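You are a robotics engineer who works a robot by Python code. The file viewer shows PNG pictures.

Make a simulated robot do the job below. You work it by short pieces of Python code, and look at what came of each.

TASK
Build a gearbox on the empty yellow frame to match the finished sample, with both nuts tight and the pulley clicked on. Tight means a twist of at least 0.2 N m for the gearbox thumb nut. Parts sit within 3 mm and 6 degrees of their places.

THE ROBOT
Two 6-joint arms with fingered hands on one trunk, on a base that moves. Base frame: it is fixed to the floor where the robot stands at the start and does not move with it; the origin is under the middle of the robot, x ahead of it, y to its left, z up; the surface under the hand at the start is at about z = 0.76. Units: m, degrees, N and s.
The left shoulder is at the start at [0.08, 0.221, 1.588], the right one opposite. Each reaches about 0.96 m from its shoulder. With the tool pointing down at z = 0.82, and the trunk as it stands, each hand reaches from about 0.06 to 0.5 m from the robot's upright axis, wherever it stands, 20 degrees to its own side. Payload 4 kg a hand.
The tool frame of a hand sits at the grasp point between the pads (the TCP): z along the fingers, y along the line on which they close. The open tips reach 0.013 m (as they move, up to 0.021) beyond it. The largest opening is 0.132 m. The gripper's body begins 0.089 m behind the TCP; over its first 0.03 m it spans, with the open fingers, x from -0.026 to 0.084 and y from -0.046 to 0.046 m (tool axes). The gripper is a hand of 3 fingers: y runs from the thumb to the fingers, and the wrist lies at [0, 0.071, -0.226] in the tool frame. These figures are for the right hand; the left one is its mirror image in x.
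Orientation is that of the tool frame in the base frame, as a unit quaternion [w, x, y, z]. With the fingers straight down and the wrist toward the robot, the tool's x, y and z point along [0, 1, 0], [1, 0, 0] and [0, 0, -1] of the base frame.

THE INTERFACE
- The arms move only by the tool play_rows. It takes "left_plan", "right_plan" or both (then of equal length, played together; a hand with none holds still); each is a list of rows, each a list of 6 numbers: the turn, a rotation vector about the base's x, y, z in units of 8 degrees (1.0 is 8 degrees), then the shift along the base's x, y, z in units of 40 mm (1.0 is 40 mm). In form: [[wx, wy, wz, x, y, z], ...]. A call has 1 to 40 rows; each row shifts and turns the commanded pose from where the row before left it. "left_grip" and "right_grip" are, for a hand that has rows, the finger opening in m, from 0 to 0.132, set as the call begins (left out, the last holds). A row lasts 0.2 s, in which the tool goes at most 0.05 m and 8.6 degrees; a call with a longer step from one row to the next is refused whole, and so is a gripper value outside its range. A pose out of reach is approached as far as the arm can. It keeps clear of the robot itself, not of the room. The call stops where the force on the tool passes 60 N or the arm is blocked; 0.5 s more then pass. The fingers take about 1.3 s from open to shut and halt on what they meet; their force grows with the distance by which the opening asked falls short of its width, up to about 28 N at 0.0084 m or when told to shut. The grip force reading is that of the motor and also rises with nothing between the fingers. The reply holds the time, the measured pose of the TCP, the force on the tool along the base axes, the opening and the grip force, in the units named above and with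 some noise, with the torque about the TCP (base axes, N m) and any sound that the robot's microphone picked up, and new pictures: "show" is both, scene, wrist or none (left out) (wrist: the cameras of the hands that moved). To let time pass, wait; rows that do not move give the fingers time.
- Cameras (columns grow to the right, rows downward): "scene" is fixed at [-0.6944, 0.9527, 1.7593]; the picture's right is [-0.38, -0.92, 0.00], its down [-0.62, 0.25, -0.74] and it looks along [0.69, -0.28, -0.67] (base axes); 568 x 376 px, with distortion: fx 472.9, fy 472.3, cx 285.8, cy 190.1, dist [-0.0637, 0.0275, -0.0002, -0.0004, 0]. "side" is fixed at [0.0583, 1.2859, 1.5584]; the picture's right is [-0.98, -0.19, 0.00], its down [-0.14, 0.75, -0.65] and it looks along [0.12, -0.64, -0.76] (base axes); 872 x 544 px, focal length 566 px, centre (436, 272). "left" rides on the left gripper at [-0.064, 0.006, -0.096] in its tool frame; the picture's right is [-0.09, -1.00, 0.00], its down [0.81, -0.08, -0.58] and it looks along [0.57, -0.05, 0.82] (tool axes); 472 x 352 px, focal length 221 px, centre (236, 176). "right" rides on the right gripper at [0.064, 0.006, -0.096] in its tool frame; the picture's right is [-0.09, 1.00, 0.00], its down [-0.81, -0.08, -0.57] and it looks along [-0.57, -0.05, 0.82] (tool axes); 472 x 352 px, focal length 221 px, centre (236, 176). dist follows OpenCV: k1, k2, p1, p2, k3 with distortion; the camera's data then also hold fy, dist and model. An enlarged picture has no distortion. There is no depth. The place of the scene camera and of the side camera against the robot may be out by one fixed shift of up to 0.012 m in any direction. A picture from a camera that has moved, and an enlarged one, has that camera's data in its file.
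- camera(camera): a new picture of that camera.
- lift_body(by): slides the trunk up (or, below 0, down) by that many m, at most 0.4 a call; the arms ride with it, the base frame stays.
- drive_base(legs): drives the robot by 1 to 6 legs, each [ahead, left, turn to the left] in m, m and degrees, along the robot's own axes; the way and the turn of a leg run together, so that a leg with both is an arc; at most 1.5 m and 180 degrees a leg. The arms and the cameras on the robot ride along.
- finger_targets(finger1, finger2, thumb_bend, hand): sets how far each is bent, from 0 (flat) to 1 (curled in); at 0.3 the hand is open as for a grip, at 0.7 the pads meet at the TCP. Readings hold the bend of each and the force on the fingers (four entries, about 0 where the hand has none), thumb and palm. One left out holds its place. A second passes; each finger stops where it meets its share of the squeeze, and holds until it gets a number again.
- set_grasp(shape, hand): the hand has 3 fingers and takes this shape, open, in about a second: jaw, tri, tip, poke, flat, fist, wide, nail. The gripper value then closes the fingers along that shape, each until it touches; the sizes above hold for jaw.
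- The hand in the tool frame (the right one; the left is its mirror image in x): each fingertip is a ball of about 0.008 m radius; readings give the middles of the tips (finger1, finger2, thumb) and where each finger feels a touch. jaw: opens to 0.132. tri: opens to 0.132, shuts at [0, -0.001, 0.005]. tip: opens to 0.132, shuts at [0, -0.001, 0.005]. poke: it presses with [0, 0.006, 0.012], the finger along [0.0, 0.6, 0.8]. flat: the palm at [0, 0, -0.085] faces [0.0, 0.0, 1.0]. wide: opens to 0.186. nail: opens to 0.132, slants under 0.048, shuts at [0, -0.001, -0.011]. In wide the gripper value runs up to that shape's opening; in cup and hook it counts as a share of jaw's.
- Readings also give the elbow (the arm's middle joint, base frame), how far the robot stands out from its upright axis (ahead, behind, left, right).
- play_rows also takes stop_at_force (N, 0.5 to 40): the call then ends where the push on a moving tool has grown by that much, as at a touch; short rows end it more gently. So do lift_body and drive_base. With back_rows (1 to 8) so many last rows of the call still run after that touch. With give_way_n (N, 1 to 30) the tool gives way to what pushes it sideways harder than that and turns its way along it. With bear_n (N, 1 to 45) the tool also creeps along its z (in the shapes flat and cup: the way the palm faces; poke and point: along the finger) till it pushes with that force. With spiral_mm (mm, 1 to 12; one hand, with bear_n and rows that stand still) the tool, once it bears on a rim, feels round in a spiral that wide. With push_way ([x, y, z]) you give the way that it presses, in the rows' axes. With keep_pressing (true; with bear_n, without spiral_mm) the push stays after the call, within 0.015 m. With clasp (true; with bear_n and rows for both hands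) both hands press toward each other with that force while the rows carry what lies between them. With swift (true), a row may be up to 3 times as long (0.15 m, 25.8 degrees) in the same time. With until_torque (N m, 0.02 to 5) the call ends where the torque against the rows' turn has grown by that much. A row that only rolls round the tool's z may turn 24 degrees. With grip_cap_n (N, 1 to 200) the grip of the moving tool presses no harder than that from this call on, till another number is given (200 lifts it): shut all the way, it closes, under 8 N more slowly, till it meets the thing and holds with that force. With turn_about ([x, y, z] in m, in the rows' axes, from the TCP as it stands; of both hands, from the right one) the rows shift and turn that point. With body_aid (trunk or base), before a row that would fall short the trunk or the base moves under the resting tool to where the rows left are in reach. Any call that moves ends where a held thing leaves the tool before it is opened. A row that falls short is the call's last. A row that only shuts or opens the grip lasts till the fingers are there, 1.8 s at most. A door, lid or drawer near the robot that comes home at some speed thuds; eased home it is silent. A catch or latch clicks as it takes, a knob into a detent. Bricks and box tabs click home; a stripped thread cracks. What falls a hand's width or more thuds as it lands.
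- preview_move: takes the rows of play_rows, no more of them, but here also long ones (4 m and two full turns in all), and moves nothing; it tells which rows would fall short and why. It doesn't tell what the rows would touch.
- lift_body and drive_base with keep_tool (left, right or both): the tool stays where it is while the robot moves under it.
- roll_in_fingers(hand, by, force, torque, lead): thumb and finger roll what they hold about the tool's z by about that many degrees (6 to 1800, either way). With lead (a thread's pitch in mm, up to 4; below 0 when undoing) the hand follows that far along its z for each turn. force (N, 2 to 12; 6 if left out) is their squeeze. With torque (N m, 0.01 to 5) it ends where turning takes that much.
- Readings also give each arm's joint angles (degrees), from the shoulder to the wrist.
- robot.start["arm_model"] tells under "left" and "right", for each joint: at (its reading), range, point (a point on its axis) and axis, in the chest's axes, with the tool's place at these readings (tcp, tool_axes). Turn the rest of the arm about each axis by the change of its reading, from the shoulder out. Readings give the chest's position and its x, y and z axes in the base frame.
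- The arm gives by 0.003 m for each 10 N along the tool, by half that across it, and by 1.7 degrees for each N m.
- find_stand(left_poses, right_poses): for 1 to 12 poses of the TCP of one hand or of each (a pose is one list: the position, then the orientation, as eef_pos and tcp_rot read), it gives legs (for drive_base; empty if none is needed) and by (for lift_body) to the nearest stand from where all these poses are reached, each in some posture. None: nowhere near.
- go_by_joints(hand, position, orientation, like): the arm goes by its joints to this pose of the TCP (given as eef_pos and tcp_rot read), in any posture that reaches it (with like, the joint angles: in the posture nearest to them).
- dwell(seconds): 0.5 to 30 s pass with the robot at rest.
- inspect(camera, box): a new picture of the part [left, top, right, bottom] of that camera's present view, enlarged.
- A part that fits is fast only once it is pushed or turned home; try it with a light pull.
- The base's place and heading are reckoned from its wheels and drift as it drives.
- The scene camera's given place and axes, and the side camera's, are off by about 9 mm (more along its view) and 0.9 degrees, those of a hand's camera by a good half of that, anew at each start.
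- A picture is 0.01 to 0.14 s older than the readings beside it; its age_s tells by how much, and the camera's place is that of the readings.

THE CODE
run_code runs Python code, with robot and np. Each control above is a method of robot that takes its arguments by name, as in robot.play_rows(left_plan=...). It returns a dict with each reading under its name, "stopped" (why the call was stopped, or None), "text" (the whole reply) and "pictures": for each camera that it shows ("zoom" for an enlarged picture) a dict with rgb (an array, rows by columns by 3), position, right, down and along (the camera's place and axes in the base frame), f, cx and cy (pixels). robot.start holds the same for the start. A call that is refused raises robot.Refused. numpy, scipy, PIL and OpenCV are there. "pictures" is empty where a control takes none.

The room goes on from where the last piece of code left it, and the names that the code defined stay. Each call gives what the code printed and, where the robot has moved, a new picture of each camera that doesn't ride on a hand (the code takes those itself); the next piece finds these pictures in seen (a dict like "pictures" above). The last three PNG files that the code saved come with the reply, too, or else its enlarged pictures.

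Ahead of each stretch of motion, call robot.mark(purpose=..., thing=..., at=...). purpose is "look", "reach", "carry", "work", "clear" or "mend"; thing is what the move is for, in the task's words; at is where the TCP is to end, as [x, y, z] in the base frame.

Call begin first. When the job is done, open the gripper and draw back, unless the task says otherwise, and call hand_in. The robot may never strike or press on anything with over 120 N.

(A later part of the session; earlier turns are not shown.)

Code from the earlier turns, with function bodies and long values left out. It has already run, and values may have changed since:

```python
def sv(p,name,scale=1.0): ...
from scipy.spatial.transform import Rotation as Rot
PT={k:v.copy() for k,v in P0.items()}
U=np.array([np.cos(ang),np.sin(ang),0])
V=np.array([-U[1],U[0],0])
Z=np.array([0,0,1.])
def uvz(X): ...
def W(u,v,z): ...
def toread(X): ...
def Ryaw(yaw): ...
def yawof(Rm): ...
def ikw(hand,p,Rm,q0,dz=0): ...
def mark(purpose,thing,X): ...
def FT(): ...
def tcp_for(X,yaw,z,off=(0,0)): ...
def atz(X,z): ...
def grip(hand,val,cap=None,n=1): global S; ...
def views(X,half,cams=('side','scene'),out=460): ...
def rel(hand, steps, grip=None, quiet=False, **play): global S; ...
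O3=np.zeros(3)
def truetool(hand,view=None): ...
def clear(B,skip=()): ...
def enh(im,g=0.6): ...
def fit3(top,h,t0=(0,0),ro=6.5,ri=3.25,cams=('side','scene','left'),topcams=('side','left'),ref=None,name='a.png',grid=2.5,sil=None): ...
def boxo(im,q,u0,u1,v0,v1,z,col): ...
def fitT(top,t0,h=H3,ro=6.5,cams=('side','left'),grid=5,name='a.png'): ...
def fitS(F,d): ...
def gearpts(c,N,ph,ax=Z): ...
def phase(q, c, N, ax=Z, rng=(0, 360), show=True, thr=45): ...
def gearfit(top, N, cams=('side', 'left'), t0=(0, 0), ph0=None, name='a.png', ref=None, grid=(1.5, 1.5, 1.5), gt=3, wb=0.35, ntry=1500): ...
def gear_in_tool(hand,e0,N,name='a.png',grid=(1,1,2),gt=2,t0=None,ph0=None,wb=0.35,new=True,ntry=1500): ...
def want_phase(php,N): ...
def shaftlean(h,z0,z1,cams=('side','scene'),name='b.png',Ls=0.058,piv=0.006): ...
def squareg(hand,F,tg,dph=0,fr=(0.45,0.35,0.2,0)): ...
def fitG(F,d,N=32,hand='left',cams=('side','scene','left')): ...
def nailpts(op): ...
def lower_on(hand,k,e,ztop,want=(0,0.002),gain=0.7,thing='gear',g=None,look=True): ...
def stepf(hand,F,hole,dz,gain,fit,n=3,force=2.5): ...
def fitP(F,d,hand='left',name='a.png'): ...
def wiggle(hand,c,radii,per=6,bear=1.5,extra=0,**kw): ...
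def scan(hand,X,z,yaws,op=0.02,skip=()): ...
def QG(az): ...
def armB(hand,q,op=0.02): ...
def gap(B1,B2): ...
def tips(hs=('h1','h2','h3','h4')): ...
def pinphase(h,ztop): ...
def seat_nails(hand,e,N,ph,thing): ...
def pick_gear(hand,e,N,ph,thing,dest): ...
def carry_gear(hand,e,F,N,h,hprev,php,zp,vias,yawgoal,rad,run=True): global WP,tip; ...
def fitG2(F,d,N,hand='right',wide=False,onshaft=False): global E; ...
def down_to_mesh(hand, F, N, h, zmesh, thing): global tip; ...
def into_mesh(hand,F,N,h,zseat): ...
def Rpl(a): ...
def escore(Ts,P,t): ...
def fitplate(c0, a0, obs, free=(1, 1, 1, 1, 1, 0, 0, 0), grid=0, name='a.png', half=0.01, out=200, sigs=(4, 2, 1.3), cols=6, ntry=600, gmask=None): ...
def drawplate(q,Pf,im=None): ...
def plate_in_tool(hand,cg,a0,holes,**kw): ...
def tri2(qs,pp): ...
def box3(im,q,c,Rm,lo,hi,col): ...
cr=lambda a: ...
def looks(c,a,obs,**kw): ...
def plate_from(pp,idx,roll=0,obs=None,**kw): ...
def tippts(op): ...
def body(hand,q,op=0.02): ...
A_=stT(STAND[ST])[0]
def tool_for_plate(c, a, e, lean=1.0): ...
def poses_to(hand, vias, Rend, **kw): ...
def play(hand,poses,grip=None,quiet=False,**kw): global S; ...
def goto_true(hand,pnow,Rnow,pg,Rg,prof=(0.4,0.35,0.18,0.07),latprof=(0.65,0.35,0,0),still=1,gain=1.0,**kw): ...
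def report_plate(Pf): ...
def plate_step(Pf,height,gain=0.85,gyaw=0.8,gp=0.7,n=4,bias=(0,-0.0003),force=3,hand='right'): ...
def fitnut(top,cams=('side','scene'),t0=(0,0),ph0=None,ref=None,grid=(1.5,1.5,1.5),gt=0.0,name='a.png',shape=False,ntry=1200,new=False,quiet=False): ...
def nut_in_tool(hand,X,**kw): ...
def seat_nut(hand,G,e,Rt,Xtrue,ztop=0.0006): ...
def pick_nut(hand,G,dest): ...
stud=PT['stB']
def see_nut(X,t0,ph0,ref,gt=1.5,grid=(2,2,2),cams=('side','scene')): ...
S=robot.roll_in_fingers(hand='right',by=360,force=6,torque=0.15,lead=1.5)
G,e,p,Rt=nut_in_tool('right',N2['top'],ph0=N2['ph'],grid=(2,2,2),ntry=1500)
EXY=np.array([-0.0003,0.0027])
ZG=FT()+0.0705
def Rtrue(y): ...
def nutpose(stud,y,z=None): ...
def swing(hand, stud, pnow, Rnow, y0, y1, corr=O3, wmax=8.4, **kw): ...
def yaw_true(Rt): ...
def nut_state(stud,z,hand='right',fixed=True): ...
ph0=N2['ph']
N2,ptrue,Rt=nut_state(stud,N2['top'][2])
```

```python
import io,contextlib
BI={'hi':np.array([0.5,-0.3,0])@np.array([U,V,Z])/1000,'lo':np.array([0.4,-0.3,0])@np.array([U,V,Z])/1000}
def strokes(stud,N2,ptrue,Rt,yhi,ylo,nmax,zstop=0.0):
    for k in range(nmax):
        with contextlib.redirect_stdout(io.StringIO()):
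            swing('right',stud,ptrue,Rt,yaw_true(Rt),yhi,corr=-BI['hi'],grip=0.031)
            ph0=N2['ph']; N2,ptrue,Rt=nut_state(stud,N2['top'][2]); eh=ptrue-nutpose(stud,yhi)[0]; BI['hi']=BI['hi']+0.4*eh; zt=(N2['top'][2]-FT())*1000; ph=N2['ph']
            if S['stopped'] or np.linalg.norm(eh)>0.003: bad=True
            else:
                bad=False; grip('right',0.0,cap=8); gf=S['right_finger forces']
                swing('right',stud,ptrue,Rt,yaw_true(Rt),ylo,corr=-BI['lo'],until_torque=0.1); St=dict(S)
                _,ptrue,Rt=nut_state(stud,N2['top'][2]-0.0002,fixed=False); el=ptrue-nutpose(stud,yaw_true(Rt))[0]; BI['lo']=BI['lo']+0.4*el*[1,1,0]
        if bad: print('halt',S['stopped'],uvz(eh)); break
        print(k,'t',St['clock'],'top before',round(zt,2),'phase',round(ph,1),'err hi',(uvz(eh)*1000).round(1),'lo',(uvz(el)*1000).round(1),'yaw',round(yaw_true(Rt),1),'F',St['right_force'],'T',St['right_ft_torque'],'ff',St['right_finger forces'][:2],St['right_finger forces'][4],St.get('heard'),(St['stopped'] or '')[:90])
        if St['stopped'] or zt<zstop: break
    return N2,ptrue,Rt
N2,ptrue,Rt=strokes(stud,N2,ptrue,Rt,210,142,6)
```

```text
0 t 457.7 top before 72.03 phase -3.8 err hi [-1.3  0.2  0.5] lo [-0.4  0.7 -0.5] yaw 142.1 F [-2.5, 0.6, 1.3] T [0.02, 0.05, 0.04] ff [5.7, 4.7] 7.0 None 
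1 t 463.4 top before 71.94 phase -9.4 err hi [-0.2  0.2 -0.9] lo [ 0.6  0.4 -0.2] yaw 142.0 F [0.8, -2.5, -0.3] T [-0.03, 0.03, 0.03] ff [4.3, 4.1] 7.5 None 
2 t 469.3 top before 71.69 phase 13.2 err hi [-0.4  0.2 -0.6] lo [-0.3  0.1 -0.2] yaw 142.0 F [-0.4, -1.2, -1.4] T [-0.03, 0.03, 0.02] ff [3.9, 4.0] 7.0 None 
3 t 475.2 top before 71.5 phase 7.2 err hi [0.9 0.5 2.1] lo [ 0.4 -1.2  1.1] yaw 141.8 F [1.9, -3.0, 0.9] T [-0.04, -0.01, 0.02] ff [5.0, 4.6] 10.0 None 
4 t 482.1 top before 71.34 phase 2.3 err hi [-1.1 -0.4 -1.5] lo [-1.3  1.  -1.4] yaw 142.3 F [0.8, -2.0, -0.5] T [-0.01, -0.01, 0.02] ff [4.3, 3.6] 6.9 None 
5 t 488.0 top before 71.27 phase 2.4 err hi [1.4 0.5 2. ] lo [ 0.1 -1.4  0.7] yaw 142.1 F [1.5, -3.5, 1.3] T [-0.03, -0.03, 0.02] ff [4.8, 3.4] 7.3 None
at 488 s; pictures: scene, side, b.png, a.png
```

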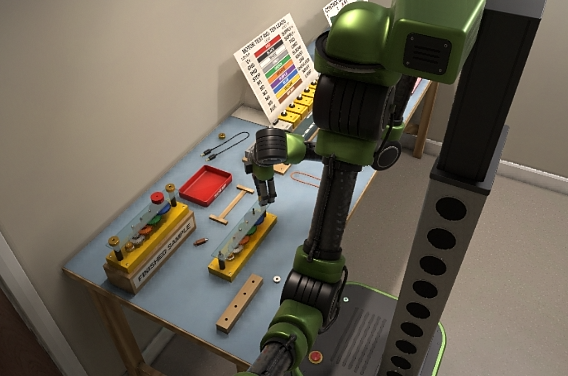

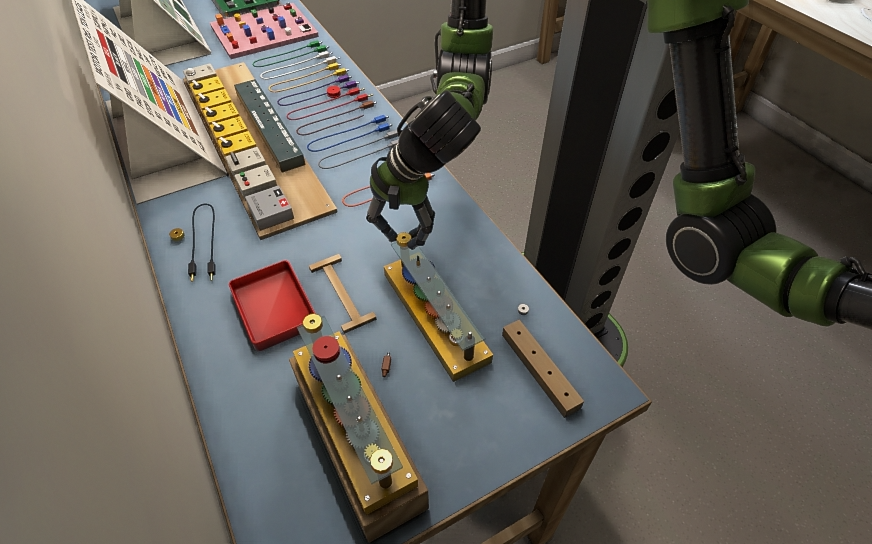

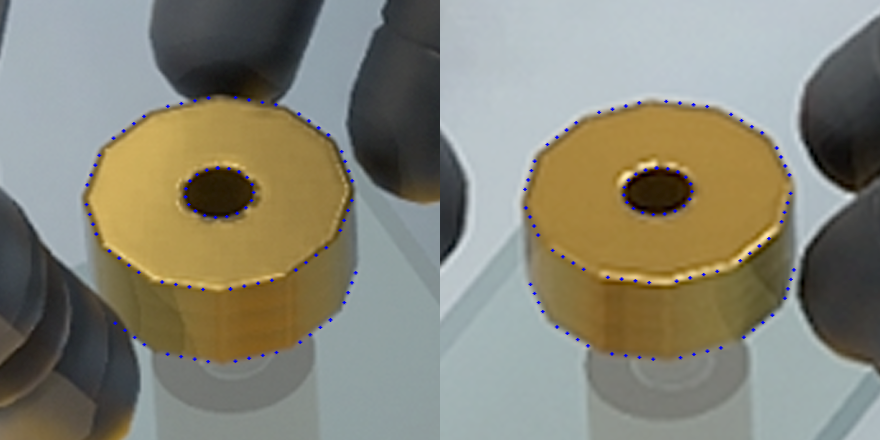

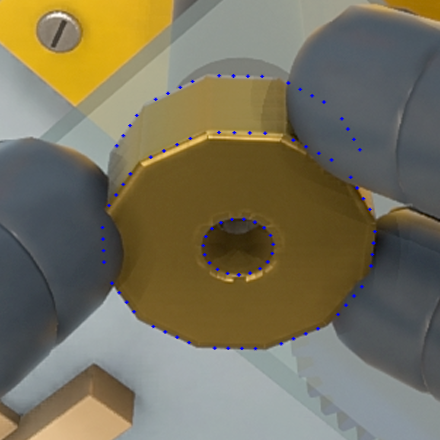

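```python
def strokes(stud,N2,off,yhi,ylo,nmax,zstop=0.0,ynow=None):
    ynow=ylo if ynow is None else ynow
    for k in range(nmax):
        with contextlib.redirect_stdout(io.StringIO()):
            p0,R0=nutpose(stud,ynow); swing('right',stud,p0+off,R0,ynow,yhi,corr=OFF['hi'],grip=0.031); off=OFF['hi'].copy(); ynow=yhi
            N2,ptrue,Rt=nut_state(stud,N2['top'][2]); eh=ptrue-nutpose(stud,yhi)[0]; OFF['hi']=OFF['hi']-0.3*eh; zt=(N2['top'][2]-FT())*1000; ph=N2['ph']
            if S['stopped'] or np.linalg.norm(eh)>0.0032: bad=True
            else:
                bad=False; grip('right',0.0,cap=8)
                p0,R0=nutpose(stud,yhi); swing('right',stud,p0+off,R0,yhi,ylo,corr=OFF['lo'],until_torque=0.1); St=dict(S); off=OFF['lo'].copy(); ynow=ylo
                _,ptrue,Rt=nut_state(stud,N2['top'][2]-0.0002,fixed=False); el=ptrue-nutpose(stud,yaw_true(Rt))[0]; OFF['lo']=OFF['lo']-0.3*el
        if bad: print('halt',S['stopped'],uvz(eh)); break
        print(k,'t',St['clock'],'top before',round(zt,2),'phase',round(ph,1),'err hi',(uvz(eh)*1000).round(1),'lo',(uvz(el)*1000).round(1),'yaw',round(yaw_true(Rt),1),'F',St['right_force'],'T',St['right_ft_torque'],'ff',St['right_finger forces'][:2],St['right_finger forces'][4],St.get('heard'),(St['stopped'] or '')[:90])
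        if St['stopped'] or zt<zstop: break
    return N2,ptrue,Rt,off
off=ptrue-nutpose(stud,142)[0]; OFF={'hi':W(-0.0008,-0.0003,-0.0006)-W(0,0,0),'lo':W(0,0,0)-W(0,0,0)}
N2,ptrue,Rt,off=strokes(stud,N2,off,210,142,14,zstop=68.6)
```

```text
0 t 493.8 top before 71.06 phase 4.0 err hi [-1.6  0.  -1. ] lo [-0.9  0.7 -0.8] yaw 142.2 F [-1.6, 0.4, 0.2] T [0.01, 0.04, 0.02] ff [3.3, 3.1] 4.3 None 
1 t 500.2 top before 70.86 phase 1.1 err hi [-1.   0.3 -0.3] lo [-0.9 -0.2  0.1] yaw 142.0 F [0.0, 0.7, -0.8] T [0.01, 0.01, 0.0] ff [2.5, 2.4] 4.8 None 
2 t 505.9 top before 70.69 phase 2.2 err hi [-0.4 -0.5  2.1] lo [-0.  -0.9  1.5] yaw 142.1 F [-1.1, 3.0, 0.7] T [0.05, 0.04, 0.04] ff [3.3, 5.0] 6.1 None 
3 t 511.7 top before 70.44 phase 2.4 err hi [-0.6 -0.9 -0.1] lo [ 0.3 -0.8  1. ] yaw 142.1 F [-3.3, 4.4, 0.3] T [0.04, 0.01, 0.03] ff [4.1, 6.2] 5.2 None 
4 t 518.5 top before 70.38 phase 6.3 err hi [-0.7 -0.7 -1.2] lo [-0.6  0.2 -0.3] yaw 142.1 F [-0.5, 2.2, -0.4] T [0.0, -0.02, 0.06] ff [4.0, 4.3] 5.7 None 
5 t 524.3 top before 70.16 phase 8.6 err hi [-0.4 -0.7 -0.6] lo [-0.7  0.1 -0.9] yaw 142.1 F [-2.3, 1.1, 0.3] T [0.03, 0.02, 0.05] ff [4.9, 4.8] 5.5 None 
6 t 530.3 top before 70.05 phase 9.9 err hi [ 0.1 -0.3 -0.1] lo [ 0.2 -0.4 -0.1] yaw 141.9 F [-1.5, 1.7, -1.0] T [0.03, 0.03, 0.03] ff [3.7, 3.4] 4.9 None 
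7 t 536.4 top before 69.76 phase 4.9 err hi [ 0.   0.2 -0.4] lo [ 0.4 -0.6 -0.4] yaw 142.3 F [-2.0, -1.9, 0.2] T [0.03, 0.02, 0.01] ff [5.7, 4.7] 6.1 None 
8 t 542.2 top before 69.7 phase 3.6 err hi [0.5 0.6 0.3] lo [ 1.1 -0.1 -0.2] yaw 142.2 F [-2.6, -0.4, 0.0] T [-0.01, 0.03, 0.04] ff [4.8, 4.5] 5.2 None 
9 t 548.0 top before 69.46 phase 1.0 err hi [ 0.2  0.6 -0.3] lo [ 0.8 -0.5 -0.3] yaw 142.1 F [-3.8, -1.6, -0.7] T [-0.02, 0.08, 0.05] ff [6.3, 4.8] 5.8 None 
10 t 553.9 top before 69.29 phase -2.2 err hi [ 0.6 -0.5 -1. ] lo [-0.3 -0.2 -0.8] yaw 142.3 F [-1.1, -0.8, -0.1] T [-0.03, 0.0, 0.01] ff [4.3, 4.0] 5.2 None 
11 t 559.7 top before 69.14 phase -3.2 err hi [ 0.2 -0.  -0.4] lo [-0.2  0.2 -0.3] yaw 142.2 F [-3.3, -1.6, -0.9] T [0.0, 0.04, 0.01] ff [6.2, 5.2] 6.3 None 
12 t 565.5 top before 69.01 phase -8.0 err hi [ 0.6  0.1 -0.3] lo [ 0.4  0.  -0.3] yaw 142.3 F [-1.9, -0.9, 0.1] T [-0.01, 0.01, 0.09] ff [5.7, 4.6] 6.2 None 
13 t 570.8 top before 68.92 phase -9.1 err hi [-0.2  0.1 -0.4] lo [ 1.8 -0.1 -0.3] yaw 170.7 F [1.7, -1.5, 1.0] T [-0.02, -0.03, 0.05] ff [5.5, 4.4] 6.4 None stopped in row 6 (right hand): the torque grew by the amount asked; the commanded pose is
at 571 s; pictures: scene, side, b.png, a.png
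```

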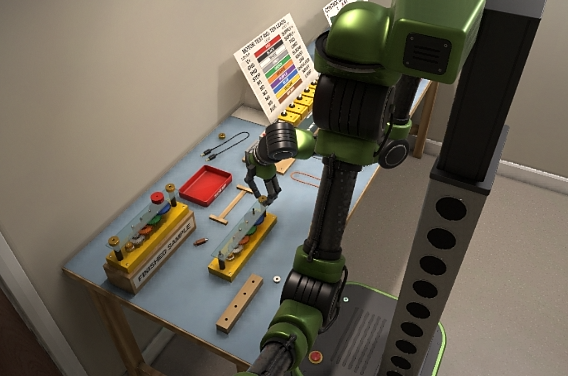

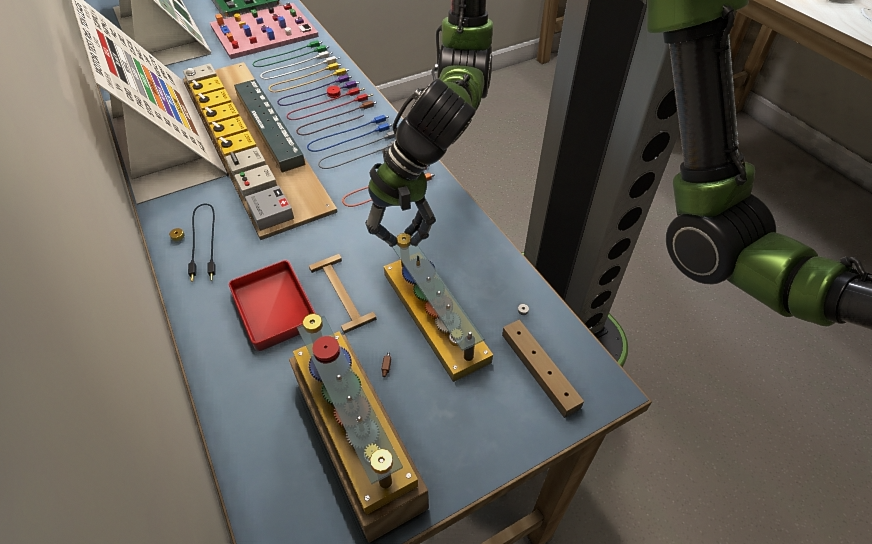

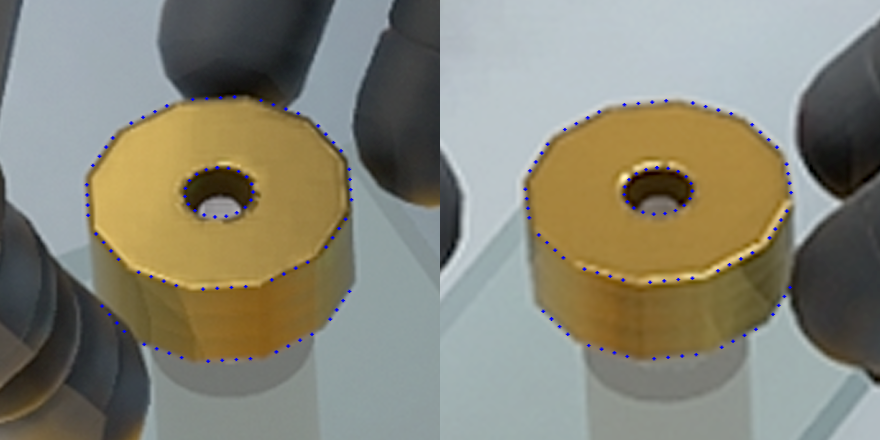

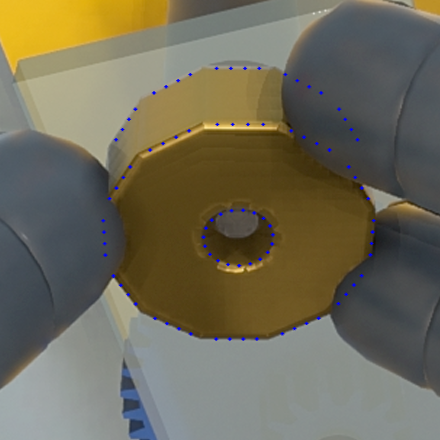

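```python
print(S['stopped']); r_=robot.camera(camera='right'); print([k for k in r_])
N3=see_nut(atz(stud,FT()+0.0688),(0,0),None,stud,gt=0,grid=(0.6,0.6,1.5))
G,e,p,Rt=nut_in_tool('right',N3['top'],ph0=N3['ph'],grid=(2.5,2.5,2.5),ntry=1500); print(S['right_fingertips'],S['right_touch'])
```

```text
stopped in row 6 (right hand): the torque grew by the amount asked; the commanded pose is now the measured one
['stopped', 'text', 'taken', 'pictures']
nut top [-0.02 -0.02  2.76] foot [ -0.02  -0.02 -12.24] tilt [0. 0.] phase -4.1 score 0.55 top over frame 68.66
   nut in tool [-2.14  2.91  1.62] axis in tool [-0.13  0.1 ] tilt [0. 0.] phase 0.2 score 0.54
[[0.0121, 0.016, 0.0043], [-0.0117, 0.0186, 0.0041], [-0.0001, -0.0164, 0.0045]] [[0.007, 0.0128, 0.0032], [-0.0078, 0.0145, 0.0053], [-0.0015, -0.01, 0.0045]]
at 571 s; pictures: b.png, a.png
```

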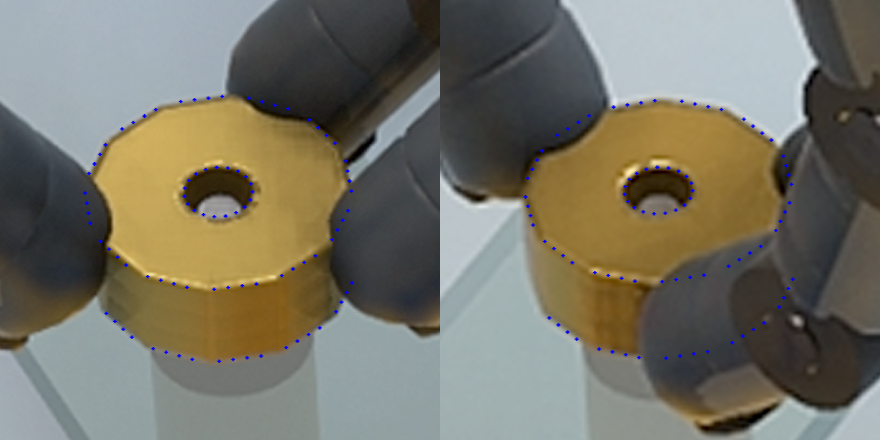

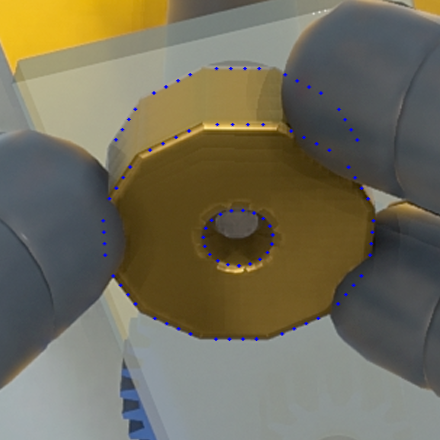

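```python
ZG=FT()+0.0695
def rewind(stud,ptrue,Rt,yhi,N):
    swing('right',stud,ptrue,Rt,yaw_true(Rt),yhi,corr=O3,grip=0.031)
    N,ptrue,Rt=nut_state(stud,N['top'][2]); print('pose error',(uvz(ptrue-nutpose(stud,yhi)[0])*1000).round(2)); return N,ptrue,Rt
def tighten(stud,N,ptrue,Rt,ylo,tq=0.28,cap=17,wmax=4.0):
    grip('right',0.0,cap=cap); y0=yaw_true(Rt); G0,e,p,Rt=nut_in_tool('right',N['top'],ph0=N['ph'],grid=(2.5,2.5,2.5),ntry=1000); ptrue=atz(stud,N['top'][2])-Rt@e
    swing('right',stud,ptrue,Rt,y0,ylo,corr=(ptrue-nutpose(stud,y0)[0])*[0.3,0.3,1],wmax=wmax,until_torque=tq)
    N1,ptrue,Rt=nut_state(stud,N['top'][2]); print('hand turned',round(y0-yaw_true(Rt),1),'nut turned mod 30',round((N['ph']-N1['ph'])%30,1)); return N1,ptrue,Rt
mark('work','thumb nut',nutpose(stud,150)[0])
ptrue=atz(stud,N3['top'][2])-Rt@e
N2,ptrue,Rt=rewind(stud,ptrue,Rt,208,N3)
N2,ptrue,Rt=tighten(stud,N2,ptrue,Rt,143)
```

```text
t=572.3 stop=None uvz=[-0.3399  0.5922  0.8546] yaw=208.1 tilt=[-0.03 -0.32] F=[ 0.4 -0.2 -0.1] T=[-0.01, -0.06, 0.0] open=0.0305 gf=0.0 ff=[0.1, 0.1, 0.1, 0.0, 0.1, 0.0] tips=[[11.1, 22.5, 4.8], [-12.1, 24.4, 5.0], [0.7, -24.1, 3.9]] q=[-47.3, -2.4, 0.0, 119.0, -12.4, -78.4, -162.1] trunk=[-0.591, 0.249]
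   extra {"right joints allow a turn about the tool's z of": [70.0, -10.0]}
nut top [-0.03 -0.05  2.93] foot [ -0.03  -0.05 -12.07] tilt [0. 0.] phase 0.3 score 0.7 top over frame 68.83
   nut in tool [-0.15  3.58  0.68] axis in tool [-0.19  0.02] tilt [0. 0.] phase 0.1 score 0.72
pose error [-0.55  0.7   0.01]
t=573.7 stop=None uvz=[-0.3397  0.5919  0.8542] yaw=208.0 tilt=[-0.19 -0.31] F=[ 0.8 -0.6 -0.3] T=[-0.02, 0.01, -0.03] open=0.0188 gf=11.8 ff=[5.9, 7.4, 0.0, 0.0, 10.9, 0.1] tips=[[11.5, 17.7, 5.0], [-12.0, 17.6, 4.6], [0.0, -16.5, 2.9]] q=[-47.2, -2.5, 0.0, 118.9, -12.4, -78.4, -162.0] trunk=[-0.591, 0.249]
   extra {'left_mean force': [-0.05, -0.1, 0.11], 'right_mean force': [-0.11, -0.69, 0.11], 'right_touch': [[0.007, 0.0134, 0.0042], [-0.0082, 0.0131, 0.0057], [-0.0007, -0.0095, 0.0028]], "right joints allow a turn about the tool's z of": [70.0, -10.0]}
   nut in tool [-0.45  3.27  0.51] axis in tool [-0.28  0.1 ] tilt [0. 0.] phase 2.2 score 0.58
t=579.4 stop=None uvz=[-0.3359  0.5908  0.8559] yaw=143.5 tilt=[0.34 0.04] F=[ 5.7 -0.3 -0.9] T=[-0.03, 0.0, 0.16] open=0.0183 gf=17.2 ff=[12.2, 9.5, 0.1, 0.1, 16.5, 0.1] tips=[[12.4, 13.6, 3.4], [-12.0, 17.6, 4.6], [0.0, -16.5, 2.9]] q=[-54.1, 6.1, 0.0, 108.9, -43.2, -109.6, -106.2] trunk=[-0.591, 0.249]
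   extra {'right_touch': [[0.0076, 0.0124, 0.0039], [-0.0088, 0.0131, 0.0048], [-0.0006, -0.0099, 0.0032]], "right joints allow a turn about the tool's z of": [10.0, -70.0]}
nut top [ 0.05 -0.09  2.66] foot [  0.05  -0.09 -12.34] tilt [0. 0.] phase 4.7 score 0.38 top over frame 68.57
   nut in tool [-2.08  2.39  0.52] axis in tool [ 0.26 -0.27] tilt [0. 0.] phase 6.0 score 0.51
hand turned 64.8 nut turned mod 30 25.6
at 579 s; pictures: scene, side, b.png, a.png
```

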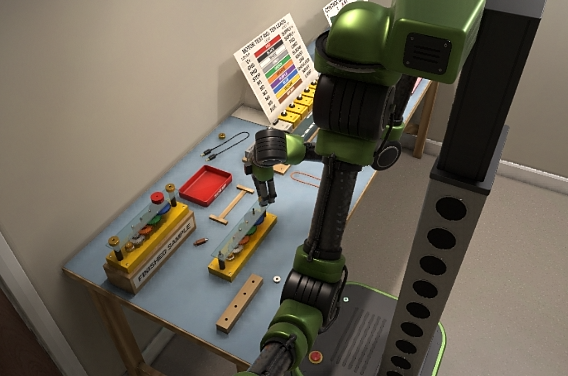

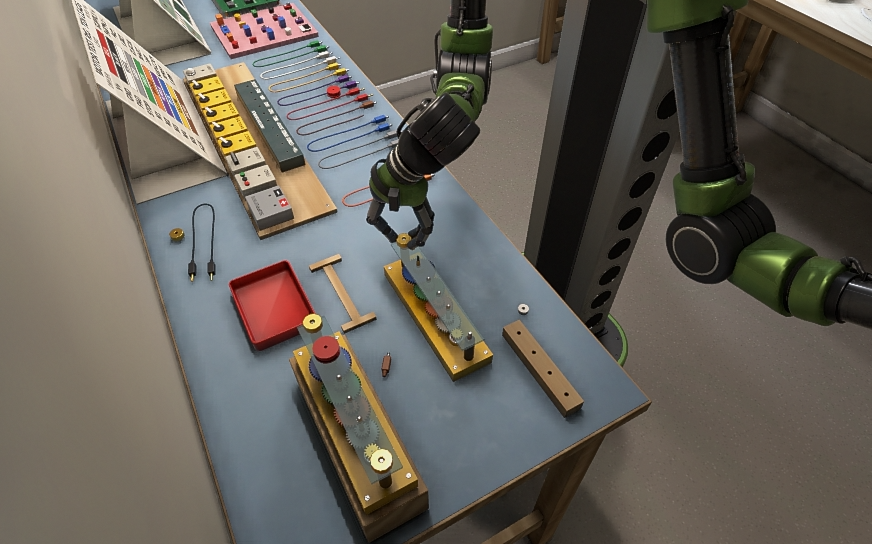

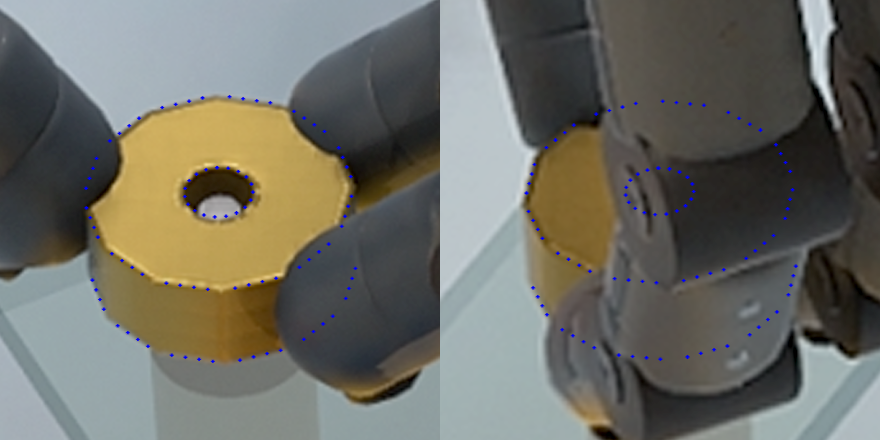

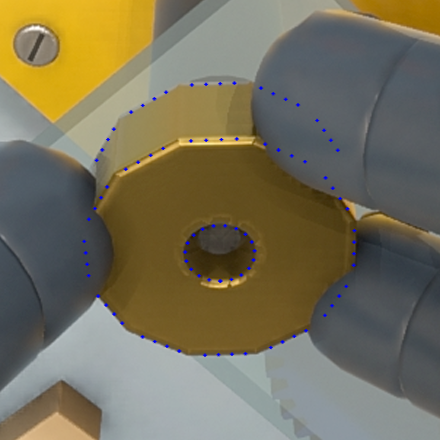

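```python
N2,ptrue,Rt=rewind(stud,ptrue,Rt,208,N2)
N2,ptrue,Rt=tighten(stud,N2,ptrue,Rt,143,cap=20,wmax=5)
```

```text
t=582.3 stop=None uvz=[-0.3426  0.5935  0.8539] yaw=208.1 tilt=[0.25 0.06] F=[ 0.  -0.4  0.1] T=[0.05, 0.01, 0.02] open=0.0317 gf=0.0 ff=[0.1, 0.0, 0.0, 0.0, 0.0, 0.1] tips=[[12.2, 22.8, 5.3], [-11.7, 22.7, 4.7], [-0.9, -24.0, 4.5]] q=[-47.6, -2.2, 0.0, 118.5, -12.9, -78.4, -162.0] trunk=[-0.591, 0.249]
   extra {"right joints allow a turn about the tool's z of": [70.0, -10.0]}
nut top [-0.08 -0.04  2.89] foot [ -0.08  -0.04 -12.11] tilt [0. 0.] phase 7.0 score 0.7 top over frame 68.79
   nut in tool [ 1.01  4.91 -0.43] axis in tool [0.14 0.01] tilt [0. 0.] phase 3.8 score 0.7
pose error [-2.2   1.33 -1.14]
t=583.8 stop=None uvz=[-0.3424  0.5936  0.8534] yaw=208.0 tilt=[ 0.16 -0.02] F=[ 0.3 -0.5 -1.2] T=[-0.05, 0.05, -0.04] open=0.0186 gf=19.8 ff=[8.7, 9.8, 0.0, 0.1, 17.7, 0.1] tips=[[11.6, 20.5, 4.8], [-11.5, 18.2, 5.6], [-0.6, -13.4, 3.2]] q=[-47.5, -2.2, 0.0, 118.5, -12.9, -78.3, -161.9] trunk=[-0.591, 0.249]
   extra {'left_mean force': [0.08, 0.11, 0.06], 'right_mean force': [0.0, -0.43, 0.05], 'right_touch': [[0.0091, 0.0152, 0.0053], [-0.0079, 0.0142, 0.005], [-0.0017, -0.0079, 0.0026]], "right joints allow a turn about the tool's z of": [70.0, -10.0]}
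   nut in tool [ 0.82  4.88 -0.64] axis in tool [0.1  0.15] tilt [0. 0.] phase 6.6 score 0.57
t=586.9 stop=stopped in row 8 (right hand): the torque grew by the amount asked; the commanded pose is now the measured one uvz=[-0.3414  0.5936  0.8541] yaw=178.3 tilt=[-0.01 -0.26] F=[-0.2  2.3  0.1] T=[0.01, 0.04, 0.19] open=0.0175 gf=20.3 ff=[15.7, 9.5, 0.0, 0.0, 20.9, 0.0] tips=[[12.1, 19.1, 4.9], [-11.5, 17.0, 5.1], [-0.6, -13.4, 3.2]] q=[-51.8, 0.9, 0.0, 115.1, -31.1, -89.8, -133.5] trunk=[-0.591, 0.249]
   extra {'right_touch': [[0.0077, 0.0151, 0.0049], [-0.0082, 0.0142, 0.0053], [0.0006, -0.0078, 0.0033]], "right joints allow a turn about the tool's z of": [40.0, -40.0], 'stopped in row 8 (right hand)': 'the torque grew by the amount asked; the commanded pose is now the measured one'}
nut top [-0.04  0.06  2.68] foot [ -0.04   0.06 -12.32] tilt [0. 0.] phase -9.6 score 0.52 top over frame 68.58
   nut in tool [ 1.36  4.65 -0.4 ] axis in tool [0.06 0.21] tilt [0. 0.] phase -5.2 score 0.52
hand turned 29.8 nut turned mod 30 16.6
at 587 s; pictures: scene, side, b.png, a.png
```

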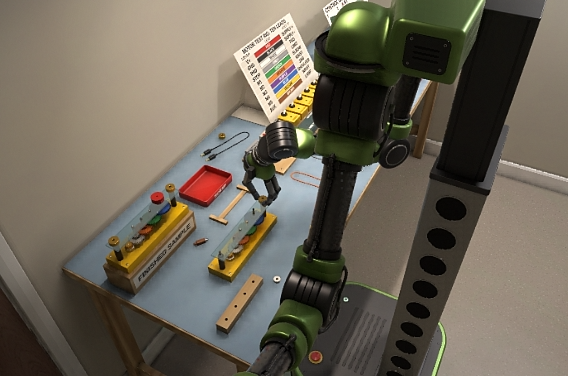

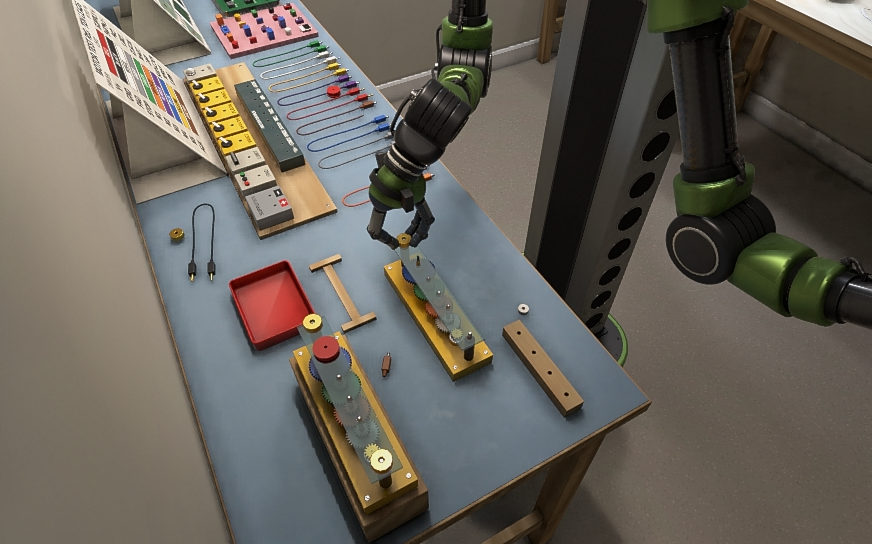

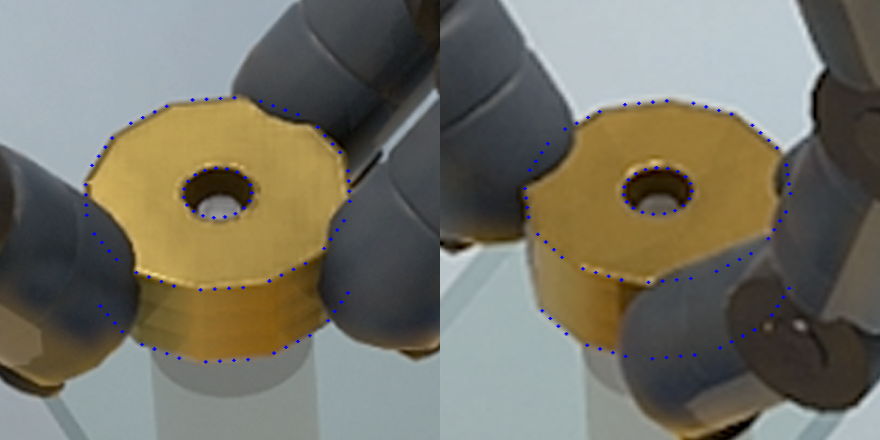

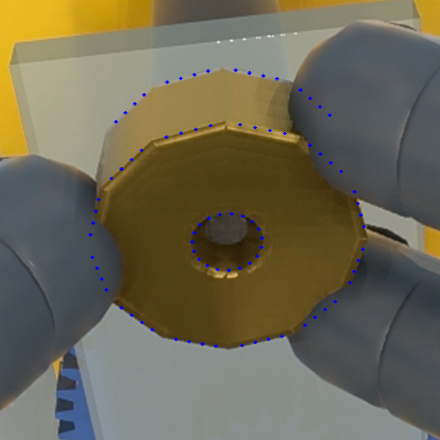

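```python
y0=yaw_true(Rt); ph0=N2['ph']
swing('right',stud,ptrue,Rt,y0,143,corr=(ptrue-nutpose(stud,y0)[0]),wmax=3,until_torque=0.19)
N2,ptrue,Rt=nut_state(stud,N2['top'][2]); print('hand turned',round(y0-yaw_true(Rt),1),'nut turned mod 30',round((ph0-N2['ph'])%30,1))
```

```text
t=590.1 stop=None uvz=[-0.3393  0.5929  0.8532] yaw=143.2 tilt=[0.16 0.6 ] F=[2.7 3.5 0.7] T=[-0.01, 0.01, 0.27] open=0.0177 gf=19.7 ff=[17.1, 7.6, 0.1, 0.0, 23.1, 0.1] tips=[[12.1, 19.1, 4.9], [-11.4, 15.8, 4.5], [-0.6, -13.4, 3.2]] q=[-54.1, 6.3, 0.0, 108.5, -43.5, -109.0, -105.7] trunk=[-0.591, 0.249]
   extra {'right_touch': [[0.0072, 0.0152, 0.0051], [-0.007, 0.0119, 0.0054], [0.0007, -0.0097, 0.0029]], "right joints allow a turn about the tool's z of": [10.0, -70.0]}
nut top [ 0.01 -0.01  2.63] foot [  0.01  -0.01 -12.37] tilt [0. 0.] phase -10.3 score 0.37 top over frame 68.54
   nut in tool [ 1.9   3.87 -0.31] axis in tool [-0.31 -0.58] tilt [0. 0.] phase -8.6 score 0.54
hand turned 35.1 nut turned mod 30 0.7
at 590 s; pictures: scene, side, b.png, a.png
```

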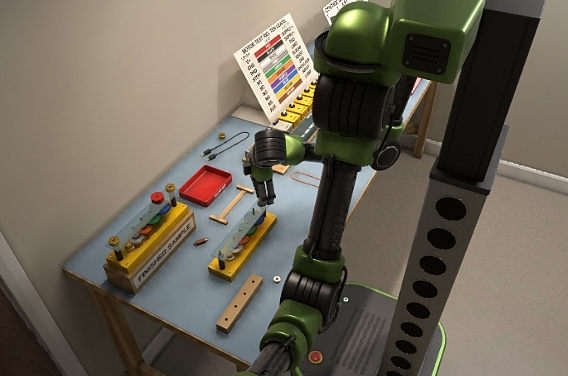

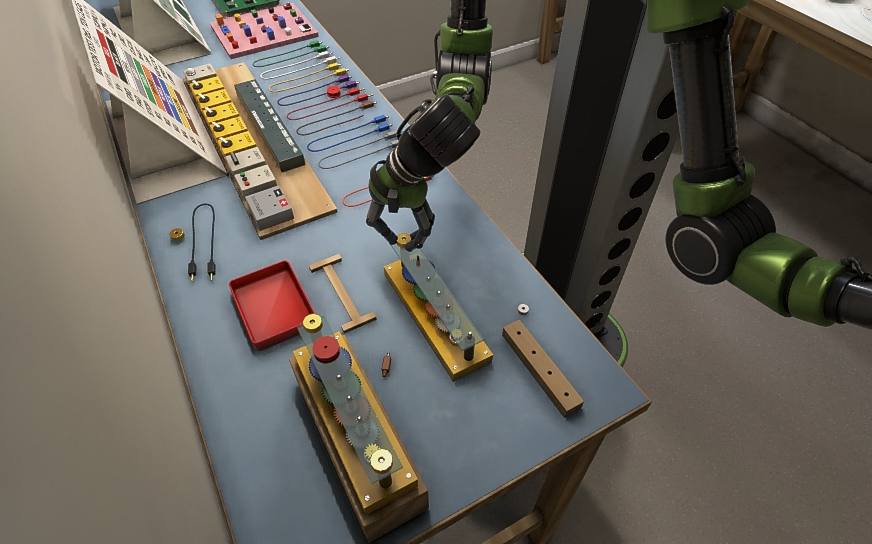

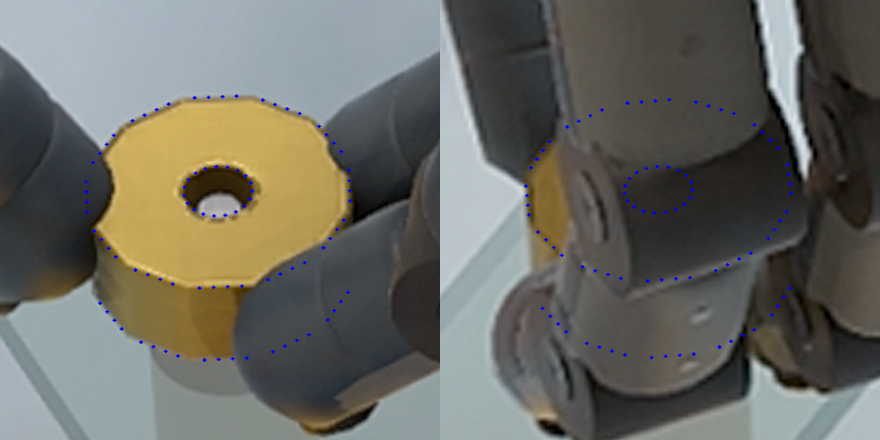

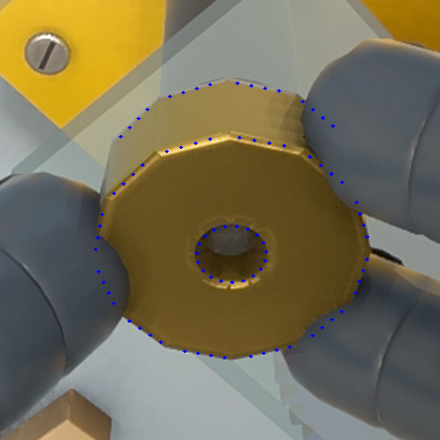

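```python
EXY=np.array([0.0002,0.0030])
swing('right',stud,ptrue,Rt,yaw_true(Rt),180,corr=O3,grip=0.031)
N2,ptrue,Rt=nut_state(stud,N2['top'][2]); print('pose error',(uvz(ptrue-nutpose(stud,180)[0])*1000).round(2))
N2,ptrue,Rt=tighten(stud,N2,ptrue,Rt,143,tq=0.40,cap=22,wmax=3.2)
```

```text
t=592.4 stop=None uvz=[-0.3391  0.5921  0.8552] yaw=179.5 tilt=[ 0.19 -0.42] F=[-0.3 -0.  -0.1] T=[0.0, 0.0, 0.0] open=0.0319 gf=0.0 ff=[0.0, 0.0, 0.1, 0.1, 0.1, 0.0] tips=[[12.2, 22.5, 4.8], [-12.3, 22.9, 5.2], [0.4, -25.2, 3.9]] q=[-51.8, 0.7, 0.0, 115.5, -30.4, -89.8, -134.5] trunk=[-0.591, 0.249]
   extra {"right joints allow a turn about the tool's z of": [40.0, -30.0]}
nut top [-0.04 -0.01  2.88] foot [ -0.04  -0.01 -12.12] tilt [0. 0.] phase -12.3 score 0.7 top over frame 68.78
   nut in tool [1.11 2.17 0.3 ] axis in tool [0.06 0.6 ] tilt [0. 0.] phase -11.4 score 0.65
pose error [-0.89 -0.81 -0.44]
t=593.5 stop=None uvz=[-0.3386  0.5924  0.8552] yaw=179.5 tilt=[ 0.09 -0.46] F=[-0.4  0.2 -0.1] T=[-0.03, 0.02, 0.02] open=0.0192 gf=18.8 ff=[8.3, 6.4, 0.0, 0.0, 13.7, 0.0] tips=[[12.4, 18.1, 5.3], [-12.7, 16.5, 4.7], [0.3, -15.5, 3.4]] q=[-51.7, 0.7, 0.0, 115.6, -30.3, -89.7, -134.5] trunk=[-0.591, 0.249]
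   extra {'left_mean force': [-0.24, -0.06, -0.17], 'right_mean force': [-0.26, -0.33, 0.37], 'right_touch': [[0.0077, 0.0123, 0.0058], [-0.008, 0.013, 0.0047], [0.0005, -0.0104, 0.0026]], "right joints allow a turn about the tool's z of": [40.0, -30.0]}
   nut in tool [0.52 2.44 0.89] axis in tool [0.07 0.59] tilt [0. 0.] phase -8.6 score 0.53
t=597.5 stop=None uvz=[-0.3349  0.5887  0.8544] yaw=143.3 tilt=[ 0.58 -0.05] F=[ 9.9 -9.7  2.8] T=[-0.04, 0.11, 0.21] open=0.0186 gf=22.0 ff=[15.1, 14.5, 0.0, 0.1, 18.4, 0.0] tips=[[11.5, 11.2, 3.6], [-11.2, 18.7, 5.5], [0.3, -15.4, 2.4]] q=[-54.0, 6.0, 0.0, 108.9, -43.3, -109.5, -106.4] trunk=[-0.591, 0.249]
   extra {'right_touch': [[0.0063, 0.0096, 0.0039], [-0.0106, 0.0141, 0.0052], [-0.002, -0.0097, 0.0021]], "right joints allow a turn about the tool's z of": [10.0, -70.0]}
nut top [-0.16  0.05  2.75] foot [ -0.16   0.05 -12.25] tilt [0. 0.] phase -13.3 score 0.4 top over frame 68.66
   nut in tool [-4.14  2.59  0.35] axis in tool [ 0.26 -0.25] tilt [0. 0.] phase -9.1 score 0.51
hand turned 36.0 nut turned mod 30 1.0
at 598 s; pictures: scene, side, b.png, a.png
```

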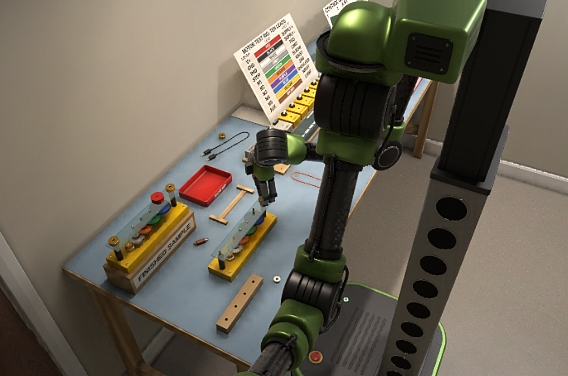

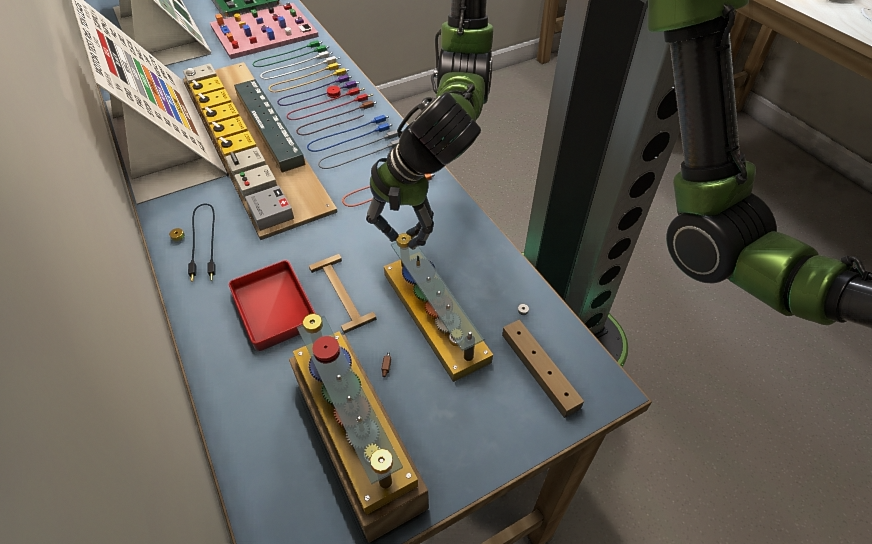

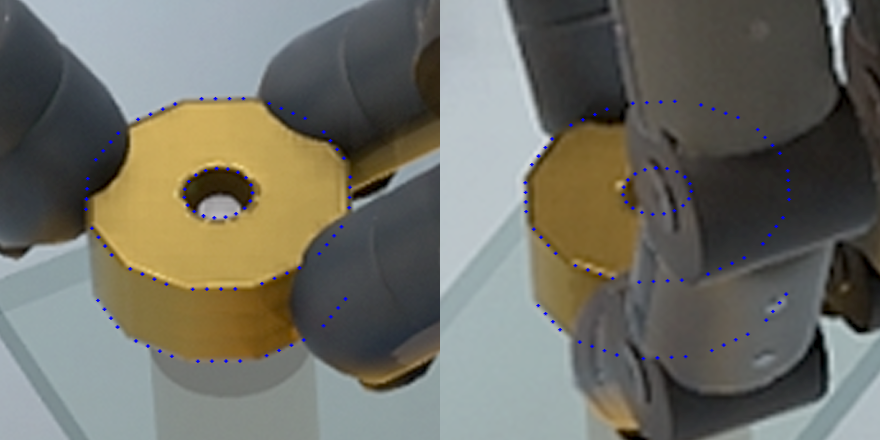

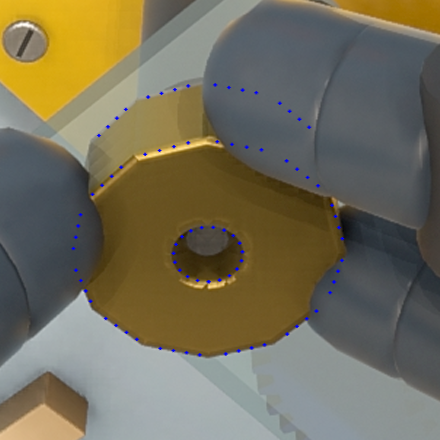

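```python
print(S.get('heard'),S['text'].split('\n')[-2:])
ims=[]
for cam in('right','side'):
    X=G['top'] if cam=='right' else N2['top']
    if cam=='right':
        p,Rt_=truetool('right'); X=p+Rt_@np.array([-0.00414,0.00259,0.00035])
    q=views(X,0.0075,(cam,),out=500)[0]; ims.append(enh(q['rgb'],.6))
sv(np.hstack(ims),'a.png')
```

```text
None ['chest position: [-0.0075, 0.3511, 1.3391]', 'chest axes: [[0.7694, 0.6387, 0.0006], [-0.6387, 0.7694, -0.0007], [-0.0009, 0.0001, 1.0]]']
at 598 s; pictures: a.png
```

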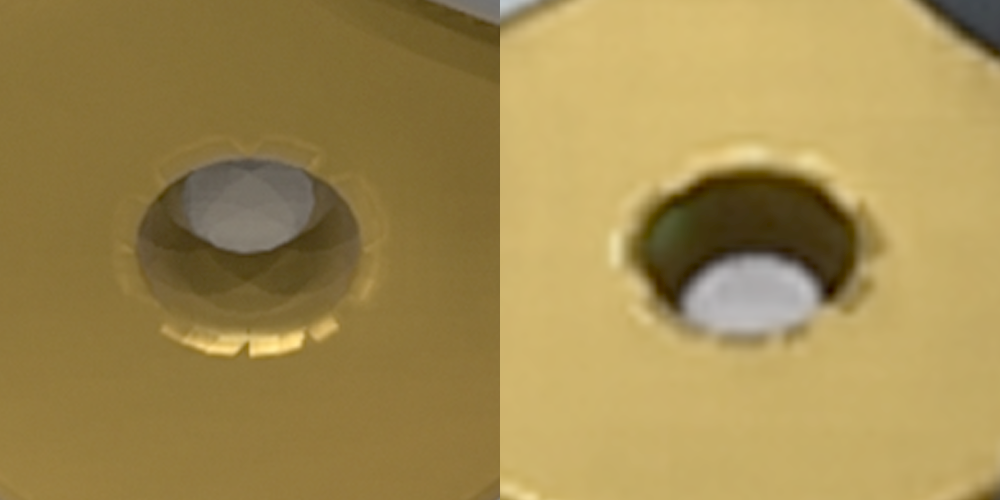

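```python
ZG=FT()+0.0690; EXY=np.array([0.0008,0.0030])
pfree=ptrue-0.00015*np.array(S['right_force'])*[1,1,0]
swing('right',stud,pfree,Rt,yaw_true(Rt),185,corr=O3,grip=0.031)
N2,ptrue,Rt=nut_state(stud,N2['top'][2]); print('pose error',(uvz(ptrue-nutpose(stud,185)[0])*1000).round(2))
def axis_torque(Rt,e): 
    r=Rt@np.r_[e[:2],0]; return S['right_ft_torque'][2]-np.cross(r,S['right_force'])[2]
if np.linalg.norm(ptrue-nutpose(stud,185)[0])<0.0025:
    N2,ptrue,Rt=tighten(stud,N2,ptrue,Rt,150,tq=0.33,cap=200,wmax=2.5)
    print('about the nut',round(axis_torque(Rt,Rt.T@(stud-ptrue)),3))
```

```text
t=599.2 stop=None uvz=[-0.3417  0.5945  0.8551] yaw=184.5 tilt=[-0.1  -0.05] F=[-0.6 -0.4  0.4] T=[0.0, 0.02, 0.0] open=0.0316 gf=0.1 ff=[0.1, 0.0, 0.0, 0.0, 0.0, 0.1] tips=[[12.1, 24.0, 4.9], [-12.0, 23.9, 4.9], [0.2, -23.9, 3.8]] q=[-51.2, 0.2, 0.0, 116.0, -27.9, -86.9, -138.9] trunk=[-0.591, 0.249]
   extra {"right joints allow a turn about the tool's z of": [50.0, -30.0]}
nut top [-0.11  0.03  2.78] foot [ -0.11   0.03 -12.22] tilt [0. 0.] phase -13.1 score 0.7 top over frame 68.68
   nut in tool [3.07 4.84 0.68] axis in tool [-0.02  0.14] tilt [0. 0.] phase -11.0 score 0.65
pose error [-2.39  1.67  0.35]
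at 599 s; pictures: scene, side, b.png, a.png
```

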